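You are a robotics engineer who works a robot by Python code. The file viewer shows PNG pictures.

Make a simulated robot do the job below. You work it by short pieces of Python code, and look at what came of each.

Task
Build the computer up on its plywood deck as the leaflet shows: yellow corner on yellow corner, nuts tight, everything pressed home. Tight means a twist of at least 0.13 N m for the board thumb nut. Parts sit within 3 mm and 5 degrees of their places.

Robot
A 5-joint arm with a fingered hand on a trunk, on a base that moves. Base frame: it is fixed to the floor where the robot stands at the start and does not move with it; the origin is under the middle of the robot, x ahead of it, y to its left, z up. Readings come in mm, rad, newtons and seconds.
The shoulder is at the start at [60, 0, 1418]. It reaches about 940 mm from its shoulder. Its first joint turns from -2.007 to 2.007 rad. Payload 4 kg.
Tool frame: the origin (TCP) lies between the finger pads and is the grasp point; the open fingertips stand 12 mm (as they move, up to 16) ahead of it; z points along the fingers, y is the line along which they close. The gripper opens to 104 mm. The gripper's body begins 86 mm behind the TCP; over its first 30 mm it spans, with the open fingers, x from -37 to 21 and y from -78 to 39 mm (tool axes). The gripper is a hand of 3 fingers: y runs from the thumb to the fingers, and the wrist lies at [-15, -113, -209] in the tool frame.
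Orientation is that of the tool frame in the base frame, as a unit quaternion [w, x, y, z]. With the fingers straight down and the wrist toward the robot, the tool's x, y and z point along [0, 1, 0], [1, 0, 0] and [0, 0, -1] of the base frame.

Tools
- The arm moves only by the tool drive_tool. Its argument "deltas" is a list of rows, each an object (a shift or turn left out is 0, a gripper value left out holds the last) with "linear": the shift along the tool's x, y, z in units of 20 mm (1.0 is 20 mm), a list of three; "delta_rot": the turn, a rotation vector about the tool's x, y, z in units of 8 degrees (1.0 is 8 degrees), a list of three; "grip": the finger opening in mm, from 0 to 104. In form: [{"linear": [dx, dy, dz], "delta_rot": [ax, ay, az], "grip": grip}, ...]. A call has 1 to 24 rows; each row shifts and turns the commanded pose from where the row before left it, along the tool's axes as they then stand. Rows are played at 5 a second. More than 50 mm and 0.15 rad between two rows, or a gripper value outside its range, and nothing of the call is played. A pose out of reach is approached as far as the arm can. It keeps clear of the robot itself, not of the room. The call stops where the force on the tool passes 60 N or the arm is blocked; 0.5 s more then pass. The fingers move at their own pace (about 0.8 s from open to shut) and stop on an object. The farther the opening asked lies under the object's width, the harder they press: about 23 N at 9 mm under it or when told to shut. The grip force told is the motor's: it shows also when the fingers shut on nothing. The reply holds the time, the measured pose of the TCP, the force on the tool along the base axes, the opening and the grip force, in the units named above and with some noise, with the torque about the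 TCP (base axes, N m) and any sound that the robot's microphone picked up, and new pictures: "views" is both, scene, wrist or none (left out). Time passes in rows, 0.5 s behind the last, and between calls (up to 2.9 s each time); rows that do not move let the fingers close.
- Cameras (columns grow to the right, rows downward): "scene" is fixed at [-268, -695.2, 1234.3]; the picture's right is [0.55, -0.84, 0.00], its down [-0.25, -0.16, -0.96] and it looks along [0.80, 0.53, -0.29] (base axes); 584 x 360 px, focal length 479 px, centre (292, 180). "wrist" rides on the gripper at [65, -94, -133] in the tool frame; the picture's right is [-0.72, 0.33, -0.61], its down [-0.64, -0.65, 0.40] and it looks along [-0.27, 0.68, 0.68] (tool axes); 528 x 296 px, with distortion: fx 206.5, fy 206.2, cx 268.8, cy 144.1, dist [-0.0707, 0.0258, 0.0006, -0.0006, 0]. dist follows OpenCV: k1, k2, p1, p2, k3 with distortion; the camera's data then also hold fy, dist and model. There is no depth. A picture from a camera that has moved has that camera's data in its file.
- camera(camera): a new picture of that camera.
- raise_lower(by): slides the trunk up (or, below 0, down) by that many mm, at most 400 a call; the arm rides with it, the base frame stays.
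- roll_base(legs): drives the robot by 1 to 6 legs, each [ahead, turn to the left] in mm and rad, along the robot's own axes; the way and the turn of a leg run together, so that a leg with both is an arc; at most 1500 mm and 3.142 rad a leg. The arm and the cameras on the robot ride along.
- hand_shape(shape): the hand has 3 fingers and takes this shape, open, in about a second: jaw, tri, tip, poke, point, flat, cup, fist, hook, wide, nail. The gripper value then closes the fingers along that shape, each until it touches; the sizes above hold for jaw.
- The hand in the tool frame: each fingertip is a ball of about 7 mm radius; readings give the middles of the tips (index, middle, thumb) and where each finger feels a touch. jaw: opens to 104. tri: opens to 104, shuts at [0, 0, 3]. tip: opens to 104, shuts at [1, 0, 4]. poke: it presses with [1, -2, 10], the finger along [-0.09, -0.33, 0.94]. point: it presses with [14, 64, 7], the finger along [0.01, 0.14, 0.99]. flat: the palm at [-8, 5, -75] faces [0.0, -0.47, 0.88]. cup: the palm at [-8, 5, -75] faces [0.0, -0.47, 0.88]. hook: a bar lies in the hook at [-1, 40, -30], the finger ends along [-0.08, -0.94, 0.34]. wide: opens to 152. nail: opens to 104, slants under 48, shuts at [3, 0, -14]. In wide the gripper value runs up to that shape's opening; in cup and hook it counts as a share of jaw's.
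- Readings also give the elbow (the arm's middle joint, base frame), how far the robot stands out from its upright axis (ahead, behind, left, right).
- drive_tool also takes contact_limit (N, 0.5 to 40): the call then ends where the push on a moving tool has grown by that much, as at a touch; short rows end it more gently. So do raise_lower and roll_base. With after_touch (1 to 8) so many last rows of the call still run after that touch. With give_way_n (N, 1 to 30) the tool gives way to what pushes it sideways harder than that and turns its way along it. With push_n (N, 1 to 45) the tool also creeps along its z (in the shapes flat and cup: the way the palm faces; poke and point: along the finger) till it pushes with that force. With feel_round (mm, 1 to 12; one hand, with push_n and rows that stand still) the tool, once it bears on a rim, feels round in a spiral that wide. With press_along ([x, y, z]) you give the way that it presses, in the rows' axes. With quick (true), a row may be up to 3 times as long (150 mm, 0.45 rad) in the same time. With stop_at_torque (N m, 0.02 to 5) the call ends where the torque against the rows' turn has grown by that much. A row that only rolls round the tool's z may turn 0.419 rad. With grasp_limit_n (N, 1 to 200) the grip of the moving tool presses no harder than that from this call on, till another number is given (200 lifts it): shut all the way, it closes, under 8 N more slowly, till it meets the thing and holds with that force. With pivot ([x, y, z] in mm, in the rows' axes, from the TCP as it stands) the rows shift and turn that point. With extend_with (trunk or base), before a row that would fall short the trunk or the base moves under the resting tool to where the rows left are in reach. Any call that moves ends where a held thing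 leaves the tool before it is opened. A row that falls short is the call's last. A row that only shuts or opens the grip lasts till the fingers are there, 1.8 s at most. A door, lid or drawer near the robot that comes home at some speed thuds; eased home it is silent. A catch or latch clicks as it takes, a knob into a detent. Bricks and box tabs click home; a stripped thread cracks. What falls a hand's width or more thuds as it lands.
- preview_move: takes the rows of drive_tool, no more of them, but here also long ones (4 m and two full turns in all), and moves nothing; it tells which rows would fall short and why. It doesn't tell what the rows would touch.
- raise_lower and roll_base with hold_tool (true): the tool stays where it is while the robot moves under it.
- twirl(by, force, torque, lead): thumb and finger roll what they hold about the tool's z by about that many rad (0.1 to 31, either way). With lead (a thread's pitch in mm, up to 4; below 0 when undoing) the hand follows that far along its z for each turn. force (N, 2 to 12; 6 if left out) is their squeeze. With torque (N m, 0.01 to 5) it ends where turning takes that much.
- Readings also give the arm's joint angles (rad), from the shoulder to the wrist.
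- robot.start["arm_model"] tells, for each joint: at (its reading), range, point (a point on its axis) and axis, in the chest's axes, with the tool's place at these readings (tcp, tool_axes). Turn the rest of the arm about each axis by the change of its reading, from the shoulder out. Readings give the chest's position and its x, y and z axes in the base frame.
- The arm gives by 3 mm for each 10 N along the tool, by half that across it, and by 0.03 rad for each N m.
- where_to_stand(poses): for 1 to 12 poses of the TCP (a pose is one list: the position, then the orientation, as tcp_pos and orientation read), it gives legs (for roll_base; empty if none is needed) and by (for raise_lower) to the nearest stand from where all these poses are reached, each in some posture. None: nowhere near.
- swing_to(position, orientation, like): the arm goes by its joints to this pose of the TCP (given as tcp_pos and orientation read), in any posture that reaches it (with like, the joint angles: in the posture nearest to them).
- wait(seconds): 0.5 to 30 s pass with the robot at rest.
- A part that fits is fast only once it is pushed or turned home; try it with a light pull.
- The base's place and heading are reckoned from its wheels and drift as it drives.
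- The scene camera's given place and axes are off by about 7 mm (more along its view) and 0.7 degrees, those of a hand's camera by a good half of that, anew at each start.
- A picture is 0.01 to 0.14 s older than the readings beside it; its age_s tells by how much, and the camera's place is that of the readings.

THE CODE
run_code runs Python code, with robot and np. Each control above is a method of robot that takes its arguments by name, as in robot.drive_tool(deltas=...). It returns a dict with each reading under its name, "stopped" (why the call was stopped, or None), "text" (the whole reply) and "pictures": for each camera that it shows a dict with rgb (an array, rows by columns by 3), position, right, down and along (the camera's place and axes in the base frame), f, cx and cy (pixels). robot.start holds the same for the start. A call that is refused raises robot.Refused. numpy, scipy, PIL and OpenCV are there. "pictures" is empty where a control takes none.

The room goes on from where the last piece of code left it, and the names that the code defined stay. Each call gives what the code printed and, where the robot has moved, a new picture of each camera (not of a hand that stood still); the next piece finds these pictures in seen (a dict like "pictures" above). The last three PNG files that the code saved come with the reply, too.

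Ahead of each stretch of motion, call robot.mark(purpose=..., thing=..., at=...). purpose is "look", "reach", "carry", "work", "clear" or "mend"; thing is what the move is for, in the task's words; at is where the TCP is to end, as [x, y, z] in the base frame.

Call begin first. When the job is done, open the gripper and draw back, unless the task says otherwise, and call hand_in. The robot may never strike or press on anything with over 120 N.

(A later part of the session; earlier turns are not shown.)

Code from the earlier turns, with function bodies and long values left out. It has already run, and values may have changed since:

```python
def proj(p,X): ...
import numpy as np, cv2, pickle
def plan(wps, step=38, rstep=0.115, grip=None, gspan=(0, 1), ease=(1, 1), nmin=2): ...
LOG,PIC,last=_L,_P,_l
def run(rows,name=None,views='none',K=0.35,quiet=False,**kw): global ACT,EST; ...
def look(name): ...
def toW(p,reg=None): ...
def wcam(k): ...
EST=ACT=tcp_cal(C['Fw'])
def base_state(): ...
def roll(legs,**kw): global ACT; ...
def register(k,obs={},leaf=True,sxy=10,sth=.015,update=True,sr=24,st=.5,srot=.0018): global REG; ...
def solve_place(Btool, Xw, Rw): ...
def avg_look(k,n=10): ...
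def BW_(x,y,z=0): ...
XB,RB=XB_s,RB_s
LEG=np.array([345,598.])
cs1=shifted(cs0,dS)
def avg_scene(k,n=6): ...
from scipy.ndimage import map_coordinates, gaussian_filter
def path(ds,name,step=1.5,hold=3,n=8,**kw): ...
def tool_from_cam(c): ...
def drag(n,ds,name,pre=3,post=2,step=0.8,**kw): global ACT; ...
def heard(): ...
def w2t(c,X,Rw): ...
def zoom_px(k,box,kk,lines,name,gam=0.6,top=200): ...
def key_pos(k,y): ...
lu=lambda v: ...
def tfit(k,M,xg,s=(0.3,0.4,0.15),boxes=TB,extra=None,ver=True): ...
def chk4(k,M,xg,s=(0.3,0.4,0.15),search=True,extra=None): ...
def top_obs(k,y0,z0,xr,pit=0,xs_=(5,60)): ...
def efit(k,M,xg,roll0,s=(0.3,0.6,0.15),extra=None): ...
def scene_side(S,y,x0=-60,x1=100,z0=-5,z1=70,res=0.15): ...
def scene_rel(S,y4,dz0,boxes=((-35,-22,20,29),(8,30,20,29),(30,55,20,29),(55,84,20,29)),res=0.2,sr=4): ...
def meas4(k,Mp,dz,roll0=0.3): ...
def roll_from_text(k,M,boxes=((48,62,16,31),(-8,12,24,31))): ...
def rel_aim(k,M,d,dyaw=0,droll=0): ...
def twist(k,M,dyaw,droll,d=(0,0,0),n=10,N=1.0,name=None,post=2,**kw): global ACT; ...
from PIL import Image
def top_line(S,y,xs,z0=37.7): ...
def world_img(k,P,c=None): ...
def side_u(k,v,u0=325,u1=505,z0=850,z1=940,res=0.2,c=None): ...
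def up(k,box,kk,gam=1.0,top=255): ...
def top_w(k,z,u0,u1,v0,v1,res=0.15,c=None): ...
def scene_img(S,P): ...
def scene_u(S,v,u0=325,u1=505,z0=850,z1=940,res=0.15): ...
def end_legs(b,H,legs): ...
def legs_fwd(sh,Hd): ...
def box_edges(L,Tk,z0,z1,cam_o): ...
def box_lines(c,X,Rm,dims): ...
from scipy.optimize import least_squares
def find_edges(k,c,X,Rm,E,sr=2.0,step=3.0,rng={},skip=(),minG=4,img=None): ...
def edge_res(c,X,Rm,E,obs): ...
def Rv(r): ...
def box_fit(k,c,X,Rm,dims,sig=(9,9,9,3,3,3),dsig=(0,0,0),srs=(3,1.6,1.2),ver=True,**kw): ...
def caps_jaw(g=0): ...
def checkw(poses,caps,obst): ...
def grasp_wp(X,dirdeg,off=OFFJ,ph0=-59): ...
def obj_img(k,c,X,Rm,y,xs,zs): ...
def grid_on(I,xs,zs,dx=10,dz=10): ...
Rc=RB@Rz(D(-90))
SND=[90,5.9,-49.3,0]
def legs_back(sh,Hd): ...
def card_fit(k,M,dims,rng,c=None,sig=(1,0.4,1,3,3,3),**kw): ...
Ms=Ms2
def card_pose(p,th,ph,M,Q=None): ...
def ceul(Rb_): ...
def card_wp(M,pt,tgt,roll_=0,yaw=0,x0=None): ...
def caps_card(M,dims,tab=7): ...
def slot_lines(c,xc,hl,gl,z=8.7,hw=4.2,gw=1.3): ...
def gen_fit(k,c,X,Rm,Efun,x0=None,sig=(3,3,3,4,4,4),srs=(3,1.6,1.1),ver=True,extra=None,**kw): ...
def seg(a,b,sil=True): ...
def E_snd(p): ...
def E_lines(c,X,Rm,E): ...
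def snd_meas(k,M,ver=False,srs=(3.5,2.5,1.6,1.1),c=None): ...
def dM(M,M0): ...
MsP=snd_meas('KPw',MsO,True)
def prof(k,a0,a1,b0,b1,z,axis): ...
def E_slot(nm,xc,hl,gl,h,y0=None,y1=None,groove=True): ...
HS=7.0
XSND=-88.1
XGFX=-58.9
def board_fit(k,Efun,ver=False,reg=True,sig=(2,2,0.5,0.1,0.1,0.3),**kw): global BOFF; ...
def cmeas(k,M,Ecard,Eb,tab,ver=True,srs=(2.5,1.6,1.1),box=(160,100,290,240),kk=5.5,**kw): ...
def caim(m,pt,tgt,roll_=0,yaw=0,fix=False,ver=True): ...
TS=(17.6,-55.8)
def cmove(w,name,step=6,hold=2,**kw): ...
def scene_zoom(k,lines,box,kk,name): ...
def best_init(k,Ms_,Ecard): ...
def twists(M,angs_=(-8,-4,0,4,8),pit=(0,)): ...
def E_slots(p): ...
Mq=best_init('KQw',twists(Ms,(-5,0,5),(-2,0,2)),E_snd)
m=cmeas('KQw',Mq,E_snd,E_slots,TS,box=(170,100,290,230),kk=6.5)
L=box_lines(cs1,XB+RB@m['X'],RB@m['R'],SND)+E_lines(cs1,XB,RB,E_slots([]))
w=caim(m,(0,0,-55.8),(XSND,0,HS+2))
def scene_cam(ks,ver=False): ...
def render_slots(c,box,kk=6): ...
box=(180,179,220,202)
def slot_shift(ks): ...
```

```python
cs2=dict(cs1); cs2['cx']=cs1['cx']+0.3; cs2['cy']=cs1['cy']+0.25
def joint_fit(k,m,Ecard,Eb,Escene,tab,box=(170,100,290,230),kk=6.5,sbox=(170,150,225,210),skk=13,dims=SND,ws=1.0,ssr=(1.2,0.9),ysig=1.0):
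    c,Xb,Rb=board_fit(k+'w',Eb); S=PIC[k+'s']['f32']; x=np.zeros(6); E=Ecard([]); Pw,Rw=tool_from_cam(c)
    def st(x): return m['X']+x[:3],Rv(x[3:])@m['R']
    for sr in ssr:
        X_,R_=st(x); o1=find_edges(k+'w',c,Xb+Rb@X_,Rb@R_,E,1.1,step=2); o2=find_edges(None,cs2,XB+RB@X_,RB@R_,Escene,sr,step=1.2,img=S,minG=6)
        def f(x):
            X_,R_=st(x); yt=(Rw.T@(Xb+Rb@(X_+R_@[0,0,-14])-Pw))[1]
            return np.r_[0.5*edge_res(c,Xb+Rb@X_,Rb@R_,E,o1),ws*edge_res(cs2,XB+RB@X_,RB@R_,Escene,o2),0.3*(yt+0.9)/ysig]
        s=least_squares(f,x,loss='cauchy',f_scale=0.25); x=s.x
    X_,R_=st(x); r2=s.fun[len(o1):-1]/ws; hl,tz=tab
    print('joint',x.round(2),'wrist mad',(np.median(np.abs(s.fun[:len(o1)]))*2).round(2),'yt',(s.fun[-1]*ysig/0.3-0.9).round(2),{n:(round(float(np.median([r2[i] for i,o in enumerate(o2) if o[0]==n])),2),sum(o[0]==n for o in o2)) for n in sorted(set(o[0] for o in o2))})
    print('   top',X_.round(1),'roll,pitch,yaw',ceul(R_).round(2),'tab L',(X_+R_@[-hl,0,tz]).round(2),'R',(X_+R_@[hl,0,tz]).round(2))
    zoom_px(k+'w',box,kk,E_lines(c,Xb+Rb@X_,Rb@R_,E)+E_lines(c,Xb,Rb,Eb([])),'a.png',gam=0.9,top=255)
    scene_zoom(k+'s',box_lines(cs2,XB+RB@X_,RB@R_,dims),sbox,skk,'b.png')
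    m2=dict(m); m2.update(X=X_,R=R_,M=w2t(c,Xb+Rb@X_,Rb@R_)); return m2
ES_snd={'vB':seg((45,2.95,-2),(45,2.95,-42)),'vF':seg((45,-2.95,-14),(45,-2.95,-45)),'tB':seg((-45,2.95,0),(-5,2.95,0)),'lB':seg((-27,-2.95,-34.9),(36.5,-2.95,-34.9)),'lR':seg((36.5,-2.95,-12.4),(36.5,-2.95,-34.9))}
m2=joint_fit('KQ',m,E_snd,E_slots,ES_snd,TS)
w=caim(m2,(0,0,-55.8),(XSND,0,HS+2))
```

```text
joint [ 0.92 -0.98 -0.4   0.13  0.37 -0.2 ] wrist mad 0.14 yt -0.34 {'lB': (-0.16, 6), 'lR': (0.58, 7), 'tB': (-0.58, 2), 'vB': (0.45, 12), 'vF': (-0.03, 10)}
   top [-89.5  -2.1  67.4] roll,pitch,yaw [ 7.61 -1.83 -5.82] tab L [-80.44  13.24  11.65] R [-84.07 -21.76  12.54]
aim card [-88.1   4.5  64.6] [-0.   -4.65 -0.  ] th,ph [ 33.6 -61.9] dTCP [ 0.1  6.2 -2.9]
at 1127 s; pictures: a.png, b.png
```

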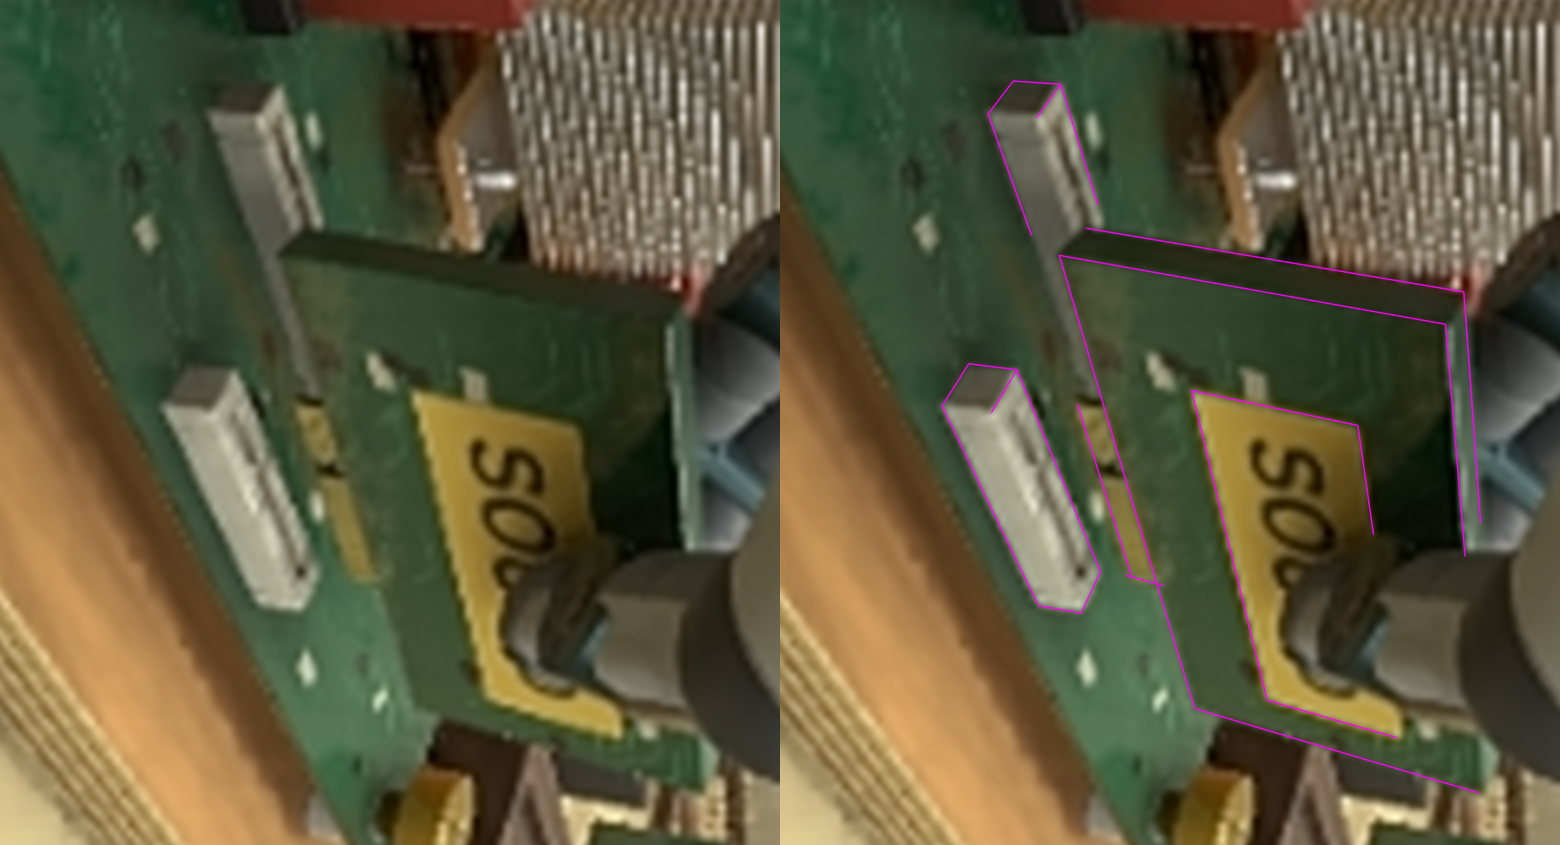

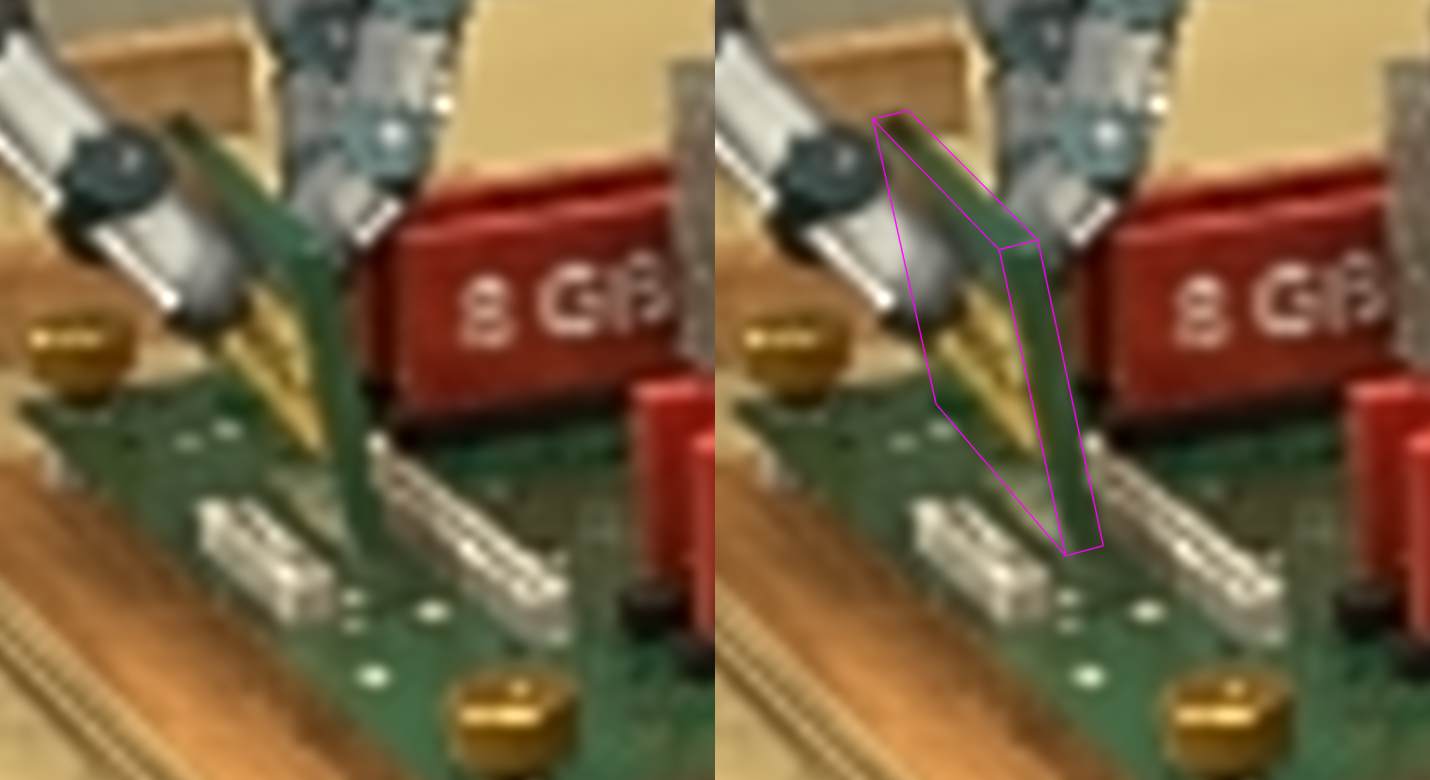

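```python
out=solve_place(m2['M'],BW_(XSND,0,63),Rc); print(toW(out[0]),out[1:])
b,H=base_state(); e=b+out[5]*np.array([np.cos(H),np.sin(H)]); print(b,e,np.linalg.norm(e-LEG))
```

```text
[359.628 150.413 945.495] (np.float64(36.37211669966), np.float64(-57.51900563513936), np.float64(-40.49064912373711), np.float64(-25.626712353205594), np.float64(31.491027277037297))
[ 31.006 557.545] [ 28.284 526.172] 324.7584429650749
at 1127 s; pictures: none, as the robot has not moved
```

```python
roll([[30,0]]); look('KR'); avg_look('KRw',10); register('KRw'); ACT=EST
Mq=best_init('KRw',twists(m2['M'],(-3,0,3)),E_snd)
m=cmeas('KRw',Mq,E_snd,E_slots,TS,box=(160,80,290,230),kk=6); print(dM(m['M'],m2['M']))
w=caim(m,(0,0,-55.8),(XSND-0.6,0.8,HS+3.5))
rows,poses=plan([w],step=6,rstep=0.03); print(robot.preview_move(deltas=rows)['text'])
```

```text
t 1128.9 az,th,ph [-44.1  29.6 -53.6] F [ 0.4  0.5 -0.1] M [ 0.034 -0.029 -0.02 ] gap 0.9 gf 12.2 
   | touch: [[5.1, 3.2, 4.0], [-9.8, 1.0, 4.0], [0.0, -3.9, 3.3]]
   | stops so far: 3
   base [ 27.6 528.7] H -94.96 shoulder [  22.2  469.  1357.6] tcp [357.6 115.5 949.8] [404.0, 286.0, 409.0, 326.0]
reg KRw leaf 29 drift [ 0.2 -1. ] -0.08 extra [-0.06 -0.01  0.01] [ 0.2 -0.6  0.8] rms 0.07 []
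   tcp [358.  117.  949.8] shoulder [  22.   470.  1357.6] H -94.88
fit [-0.8  -0.49  0.55  0.01  0.01  0.08] n 98 mad 0.06 {'gbt': (0.05, 14), 'gfb': (-0.01, 14), 'gnb': (0.87, 1), 'gnt': (0.19, 2), 'gnv': (-0.25, 2), 'sbt': (0.04, 26), 'set': (-0.02, 2), 'sev': (0.16, 2), 'sfb': (-0.02, 26), 'snb': (-0.01, 3), 'snt': (0.1, 3), 'snv': (-0.31, 3)}
fit [ 0.04  0.01  0.    0.01 -0.03 -0.06] n 197 mad 0.13 {'bot': (0.04, 34), 'far': (-0.02, 20), 'lB': (0.01, 22), 'lL': (-0.07, 11), 'lR': (0.02, 8), 'lT': (0.13, 6), 'nearB': (-0.01, 27), 'nearF': (-0.01, 27), 'tabB': (-0.27, 11), 'tabR': (0.55, 1), 'topB': (0.2, 15), 'topF': (-0.29, 15)}
KRw board off [ 0.9 -1.3 -0.6] in hand (array([0., 0., 0.]), array([ 0.01, -0.03, -0.06])) | top [-91.5 -30.9  68.1] roll,pitch,yaw [ 7.84 -1.77 -5.44] tab L [-82.27 -15.42  12.41] R [-85.67 -50.44  13.27]
(array([-0.6, -0.8,  0.5]), array([0.37, 0.11, 0.31]))
aim card [-88.7   0.4  66.3] [-0.   0.4  0. ] th,ph [ 36.9 -57.5] dTCP [ 2.7 31.8 -2.1]
every row is in reach
fingertips at the last pose, as now bent (base frame): [[416.0, -3.0, 942.0], [412.0, -14.0, 952.0], [400.0, 0.0, 946.0]]
at 1129 s; pictures: scene, wrist, a.png
```

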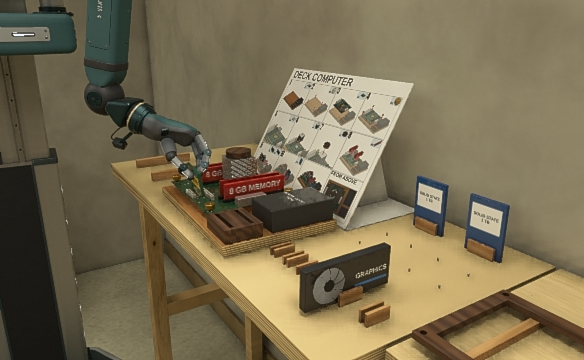

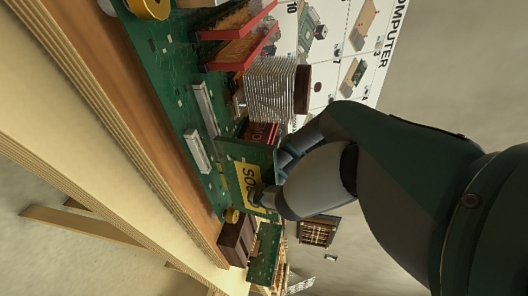

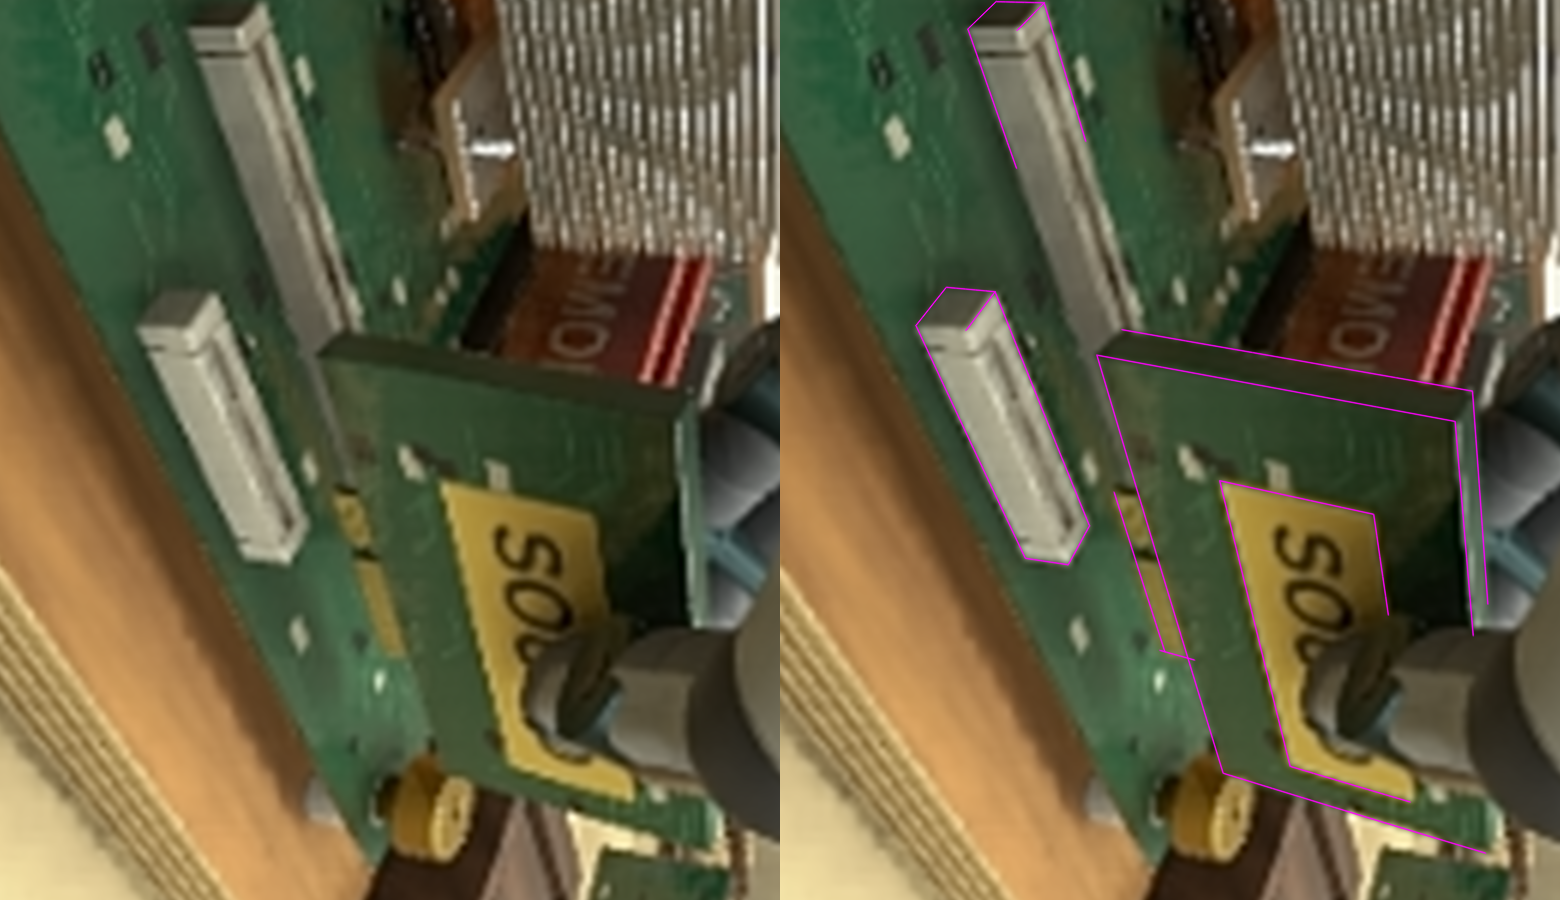

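```python
cmove(w,'KS'); avg_scene('KSs',10)
Mq=best_init('KSw',twists(m['M'],(-3,0,3)),E_snd)
m=cmeas('KSw',Mq,E_snd,E_slots,TS,ver=False)
m2=joint_fit('KS',m,E_snd,E_slots,ES_snd,TS,box=(190,120,260,215),kk=10)
```

```text
t 1131.0 az,th,ph [-40.8  36.8 -57.2] F [-0.6  0.7 -0.2] M [-0.013  0.005 -0.01 ] gap 1.6 gf 12.1 
   | mean force: [0.33, 0.31, -0.24]
   | touch: [[4.6, 3.0, 4.3], [-9.9, 2.1, 4.2], [0.4, -3.9, 3.2]]
   | stops so far: 3
   rows 10 est [360.5 148.9 947.6] meas-cmd [-0.3  0.4 -0.2] [ 0.05 -0.23 -0.09] tips [[5.1, 7.1, 3.5], [-10.1, 6.8, 3.4], [-0.1, -9.3, 3.0]]
    [[5.1, 7.1, 3.5], [-10.1, 6.8, 3.4], [-0.1, -9.3, 3.0]] 1.6 ['mean force: [0.33, 0.31, -0.24]']
KSw board off [ 0.6 -0.4  0.1] in hand (array([ 0.1,  0.1, -0.1]), array([-0.04,  0.01, -0.04])) | top [-89.3   0.5  66.2] roll,pitch,yaw [-0.52  0.51 -0.34] tab L [-89.66  18.6   10.51] R [-89.87 -16.6   10.2 ]
joint [ 0.3  -0.32 -0.22  0.01  0.05 -0.09] wrist mad 0.11 yt -0.99 {'lB': (-0.08, 8), 'lR': (0.6, 7), 'tB': (-0.25, 4), 'vB': (0.69, 10), 'vF': (-0.39, 10)}
   top [-89.    0.2  65.9] roll,pitch,yaw [-0.57  0.52 -0.44] tab L [-89.38  18.28  10.3 ] R [-89.65 -16.91   9.98]
at 1131 s; pictures: scene, wrist, a.png, b.png
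```

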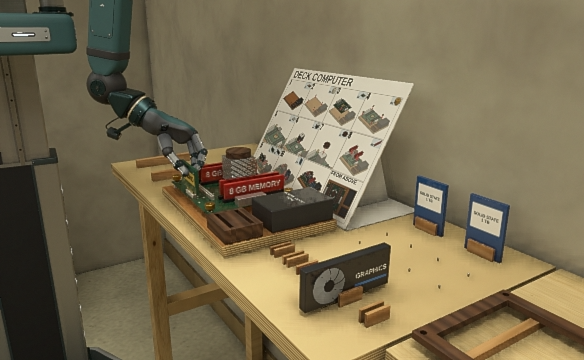

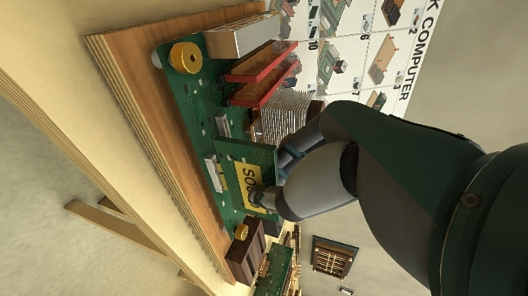

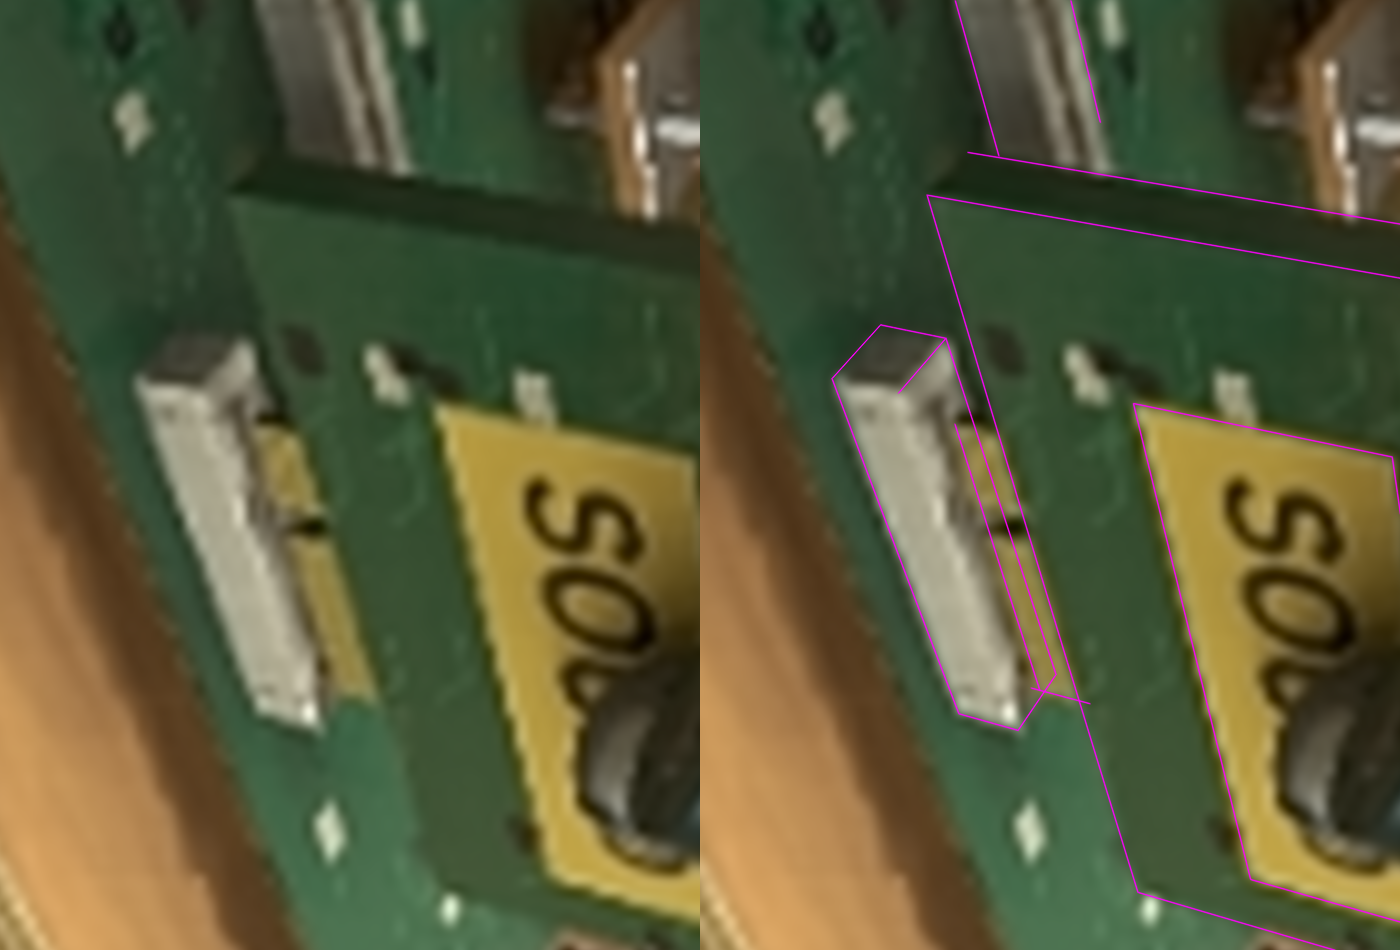

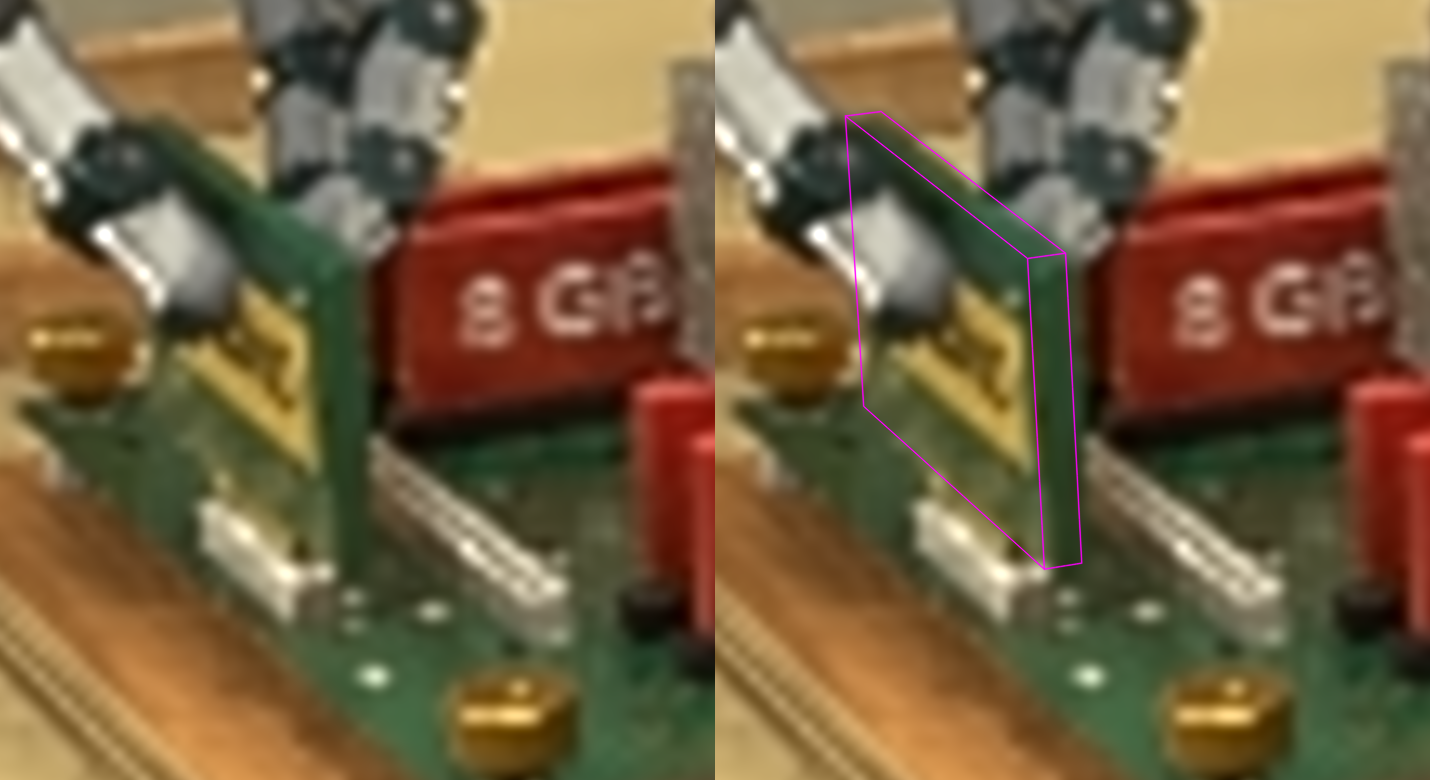

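```python
def E_slots2(p):
    E=E_slots([]); 
    for n in ('sbt','set'): E.pop(n)
    return E
c,Xb,Rb=board_fit('KSw',E_slots2,ver=True); print(RB.T@(Xb-XB))
Pw,Rw=tool_from_cam(c); M=m2['M']; Xo,Ro=Pw+Rw@M[0],Rw@M[1]
X_=Rb.T@(Xo-Xb); R_=Rb.T@Ro; print('tab',(X_+R_@[-17.6,0,-55.8]).round(2),(X_+R_@[17.6,0,-55.8]).round(2))
def line_prof(k,c,P0,P1,dP,ch,thr=8):
    n=int(np.linalg.norm(P1-P0)/0.05); s=np.linspace(0,1,n); P=P0+(P1-P0)*s[:,None]
    G=P[:,None,:]+np.linspace(-1,1,7)[None,:,None]*dP; I=world_img(k,G,c).mean(1)@np.array(ch,float)
    g=np.gradient(gaussian_filter(I,4))*20; d=s*np.linalg.norm(P1-P0)
    return [(d[i],g[i]) for i in range(1,n-1) if abs(g[i])>abs(g[i-1]) and abs(g[i])>=abs(g[i+1]) and abs(g[i])>thr]
for k,Mk in (('KSw',M),('KRw',snd_meas('KRw',M)),('KPw',MsP),('KMw',snd_meas('KMw',Ms))):
    ck=wcam(k); P_,R2=tool_from_cam(ck); Xo,Ro=P_+R2@Mk[0],R2@Mk[1]
    print(k,[(round(d-24,2),int(g)) for d,g in line_prof(k,ck,Xo+Ro@[-24,-0.8,-53.7],Xo+Ro@[24,-0.8,-53.7],Ro@[0,0,0.8],(1,0,0),12)])
# groove features from the earlier unobstructed views with the same slot fit
for k in ('KRw','KPw'):
    ck,Xk,Rk=board_fit(k,E_slots)
    print(k,'groove',[(round(24-d,2),int(g)) for d,g in line_prof(k,ck,Xk+Rk@[XSND,24,HS],Xk+Rk@[XSND,-24,HS],Rk@[0.5,0,0],(0,1,0),8)])
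    xs_=np.arange(-95,-81,0.04); ys_=np.arange(25,-25,-0.07); gx,gy=np.meshgrid(xs_,ys_,indexing='ij')
    I=world_img(k,Xk+np.stack([gx,gy,0*gx+HS],-1)@Rk.T,ck)[::-1]
    if k=='KRw': I0=I
Image.fromarray(np.clip(np.vstack([I0,I]),0,255).astype(np.uint8)).save('a.png')
```

```text
fit [-1.03  0.46  1.11  0.01  0.02  0.08] n 53 mad 0.07 {'gbt': (0.08, 10), 'gfb': (-0.03, 11), 'gnb': (0.07, 1), 'gnt': (0.26, 1), 'gnv': (0.23, 1), 'sev': (0.08, 2), 'sfb': (-0.03, 21), 'snb': (-0.16, 2), 'snt': (0.01, 2), 'snv': (-0.51, 2)}
[ 0.666 -0.337  0.009]
tab [-89.46  18.35  10.41] [-89.76 -16.85  10.1 ]
KSw [(np.float64(-23.6), -13), (np.float64(-19.5), -39), (np.float64(-17.84), 68), (np.float64(-15.64), 13), (np.float64(-6.38), -41), (np.float64(-4.13), 58), (np.float64(17.74), -37)]
KRw [(np.float64(-19.5), -19), (np.float64(-17.39), 71), (np.float64(-15.39), -18), (np.float64(-12.99), 14), (np.float64(-6.73), -49), (np.float64(-3.98), 54), (np.float64(18.39), -24)]
KPw [(np.float64(-21.5), 21), (np.float64(-19.8), -135), (np.float64(-17.44), 71), (np.float64(-15.79), -16), (np.float64(-13.94), 19), (np.float64(-6.73), -67), (np.float64(-4.63), 52), (np.float64(17.99), -39)]
KMw [(np.float64(-19.45), -42), (np.float64(-17.54), 102), (np.float64(-15.99), -28), (np.float64(-14.09), 16), (np.float64(-6.48), -58), (np.float64(-4.28), 53)]
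KRw groove [(np.float64(22.55), 72), (np.float64(20.6), -8), (np.float64(19.14), -23), (np.float64(17.39), -23), (np.float64(15.44), -9), (np.float64(8.88), -12), (np.float64(7.53), 35), (np.float64(6.08), -9), (np.float64(4.18), -14), (np.float64(1.93), -9), (np.float64(-1.43), 11), (np.float64(-5.38), -8), (np.float64(-8.83), 8), (np.float64(-12.59), -10), (np.float64(-16.24), -13), (np.float64(-18.69), 45), (np.float64(-22.85), -44)]
KPw groove [(np.float64(22.55), 69), (np.float64(20.8), -9), (np.float64(18.59), -53), (np.float64(9.79), -23), (np.float64(7.98), 90), (np.float64(6.18), -60), (np.float64(2.48), -11), (np.float64(1.03), 13), (np.float64(-0.43), -8), (np.float64(-1.68), 10), (np.float64(-3.18), -9), (np.float64(-5.53), -8), (np.float64(-10.24), 10), (np.float64(-16.34), -18), (np.float64(-18.74), 77), (np.float64(-22.3), -51)]
at 1131 s; pictures: a.png
```

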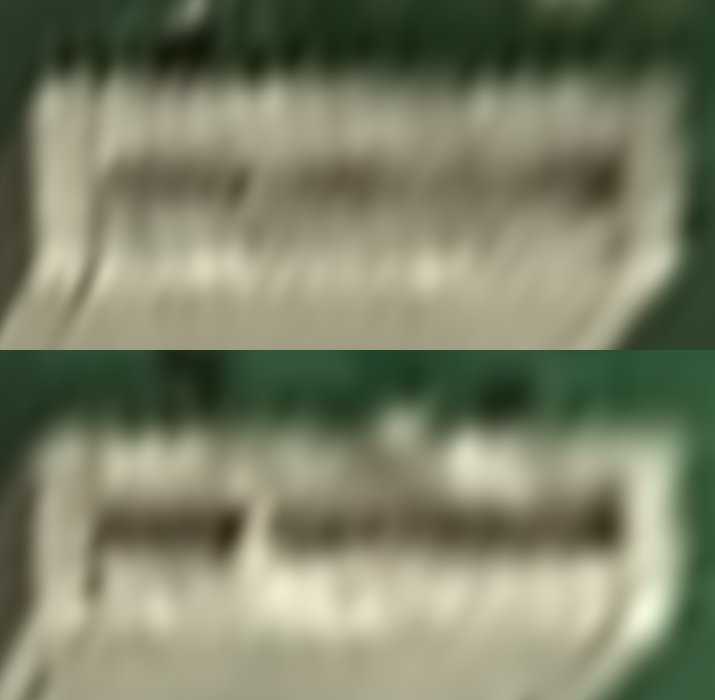

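```python
path([(1.35,-0.6,-1.0),(0,0,-9)],'KT',step=1.0,hold=2,contact_limit=2.0)
avg_scene('KTs',8)
def step_meas(k,m,Ecard=E_snd,Eb=E_slots2,Es=ES_snd,tab=TS,box=(190,120,260,215),kk=10,tw=(-3,0,3),**kw):
    Mq=best_init(k+'w',twists(m['M'],tw),Ecard)
    m1=cmeas(k+'w',Mq,Ecard,Eb,tab,ver=False); print('   in hand since last',dM(m1['M'],m['M']))
    return joint_fit(k,m1,Ecard,Eb,Es,tab,box=box,kk=kk,**kw)
BOFF=np.array([0.7,-0.4,0.])
def E_snd2(p):
    E=E_snd(p); E.pop('tabB'); E.pop('tabR'); return E
m3=step_meas('KT',m2,Ecard=E_snd2)
```

```text
t 1132.7 az,th,ph [-40.7  36.9 -57.2] F [ 0.2  0.1 -1.8] M [0.007 0.035 0.   ] gap 1.8 gf 12.1 STOP
   | touch: [[4.9, 2.1, 4.3], [-9.9, 1.9, 4.2], [0.5, -3.7, 2.3]]
   | stops so far: 3
   | stopped in row 6: the force on the tool changed by as much as was asked; the commanded pose now lies on the row's line, as far along as the tool got
   rows 13 est [362.2 148.3 945.3] meas-cmd [ 0.3 -0.   7.6] [ 0.12 -0.19 -0.06] tips [[5.1, 7.1, 3.5], [-10.1, 6.8, 3.4], [-0.1, -9.3, 3.0]]
KTw board off [ 1.1 -0.5 -0.4] in hand (array([ 0., -0., -0.]), array([ 0.01, -0.  , -0.03])) | top [-87.   -0.1  64.4] roll,pitch,yaw [-1.71  0.5  -0.71] tab L [-88.44  18.     8.75] R [-88.88 -17.19   8.45]
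   in hand since last (array([-0.3,  0. ,  0.3]), array([-1.19, -0.1 , -0.27]))
joint [ 0.47 -0.51 -0.34  0.03  0.09 -0.13] wrist mad 0.12 yt -0.82 {'lB': (-0.11, 8), 'lR': (0.63, 7), 'tB': (-0.23, 4), 'vB': (0.78, 13), 'vF': (-0.5, 10)}
   top [-86.5  -0.6  64. ] roll,pitch,yaw [-1.8   0.52 -0.83] tab L [-88.01  17.52   8.41] R [-88.53 -17.67   8.1 ]
at 1133 s; pictures: scene, wrist, a.png, b.png
```

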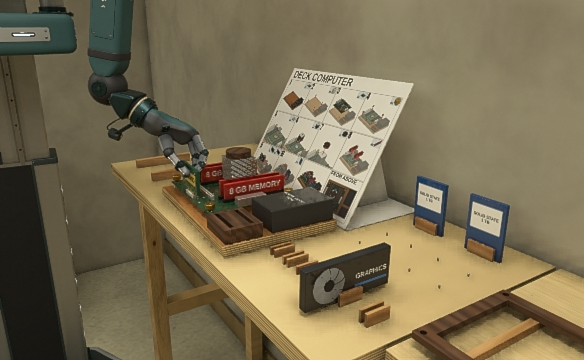

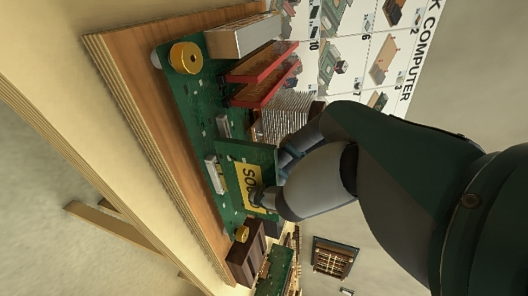

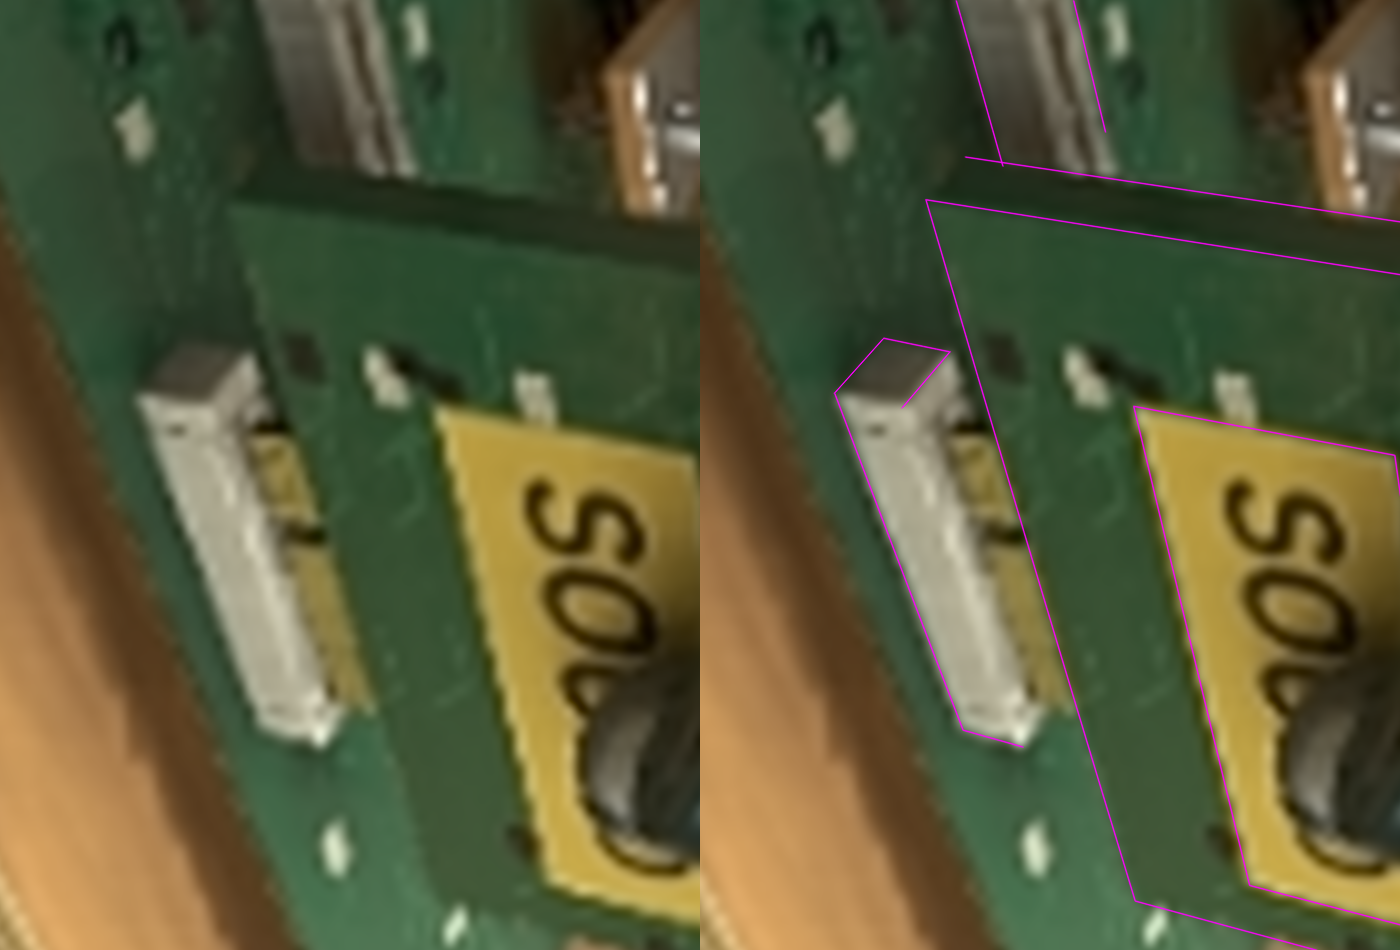

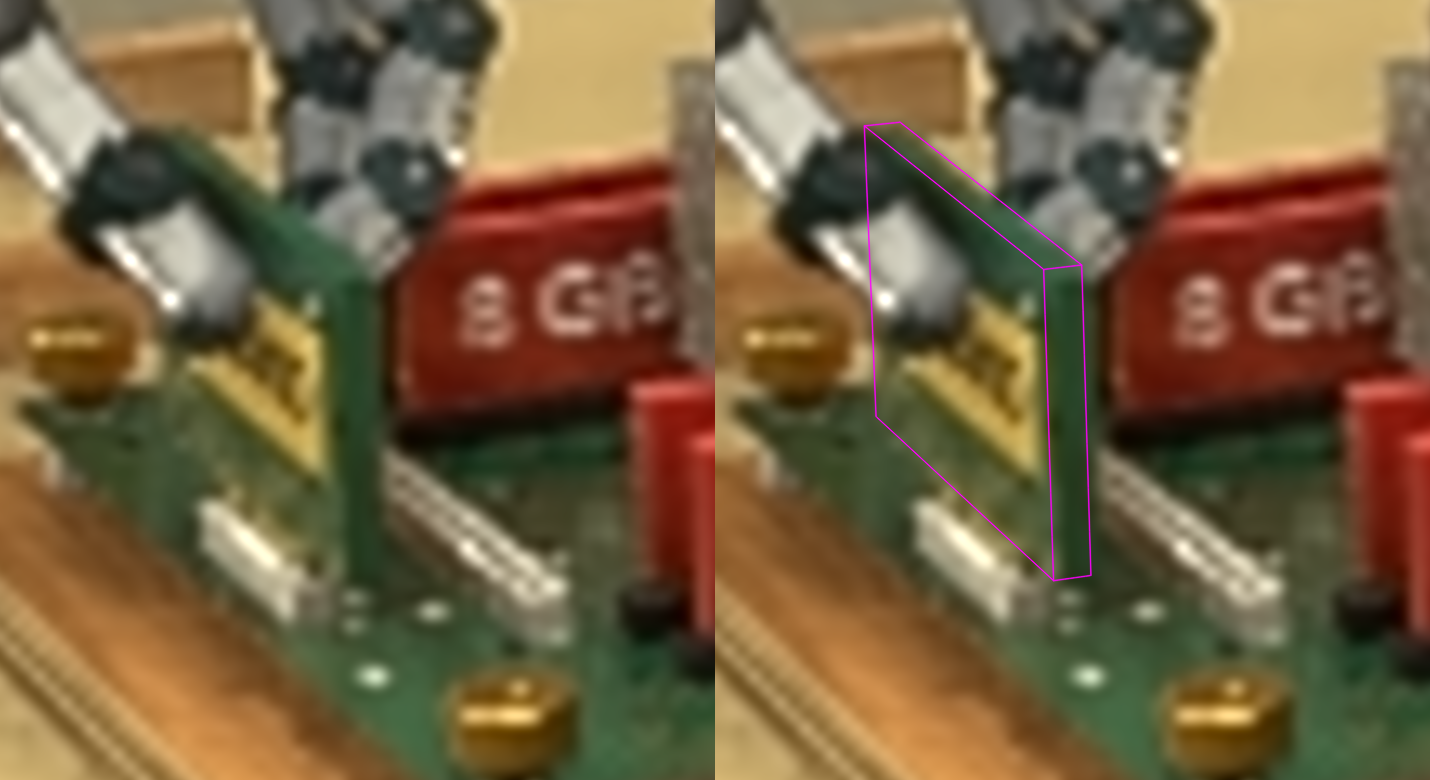

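```python
drag(3,[],'KU',pre=5,post=0); print(heard()); avg_scene('KUs',8)
m4=step_meas('KU',m3,Ecard=E_snd2)
```

```text
t 1133.9 az,th,ph [-40.8  36.8 -57.2] F [-0.3 -0.1  3.2] M [ 0.024  0.021 -0.03 ] gap 1.8 gf 12.0 
   | mean force: [-0.21, -0.2, 1.64]
   | touch: [[5.5, 2.2, 3.8], [-10.3, 1.9, 4.0], [-1.4, -3.1, 2.3]]
   | stops so far: 3
   tips [[5.1, 7.1, 3.5], [-10.1, 6.8, 3.4], [-0.1, -9.3, 3.0]]
['mean force: [-0.21, -0.2, 1.64]']
KUw board off [ 0.9 -0.4 -0.2] in hand (array([0., 0., 0.]), array([ 0.  , -0.01, -0.03])) | top [-86.9  -0.8  63.9] roll,pitch,yaw [-1.84  1.25 -0.75] tab L [-88.45  18.06   8.57] R [-88.92 -17.13   7.81]
   in hand since last (array([-0.1, -0.4,  0.8]), array([-0.07,  0.77,  0.16]))
joint [ 1.87 -1.92 -1.17  0.18  0.7  -0.53] wrist mad 0.2 yt 0.41 {'lB': (-0.26, 9), 'lR': (0.26, 7), 'tB': (-0.56, 4), 'vB': (0.13, 13), 'vF': (-0.24, 8)}
   top [-85.   -2.7  62.8] roll,pitch,yaw [-2.53  1.43 -1.28] tab L [-87.08  16.33   7.48] R [-87.88 -18.85   6.62]
at 1134 s; pictures: scene, wrist, a.png, b.png
```

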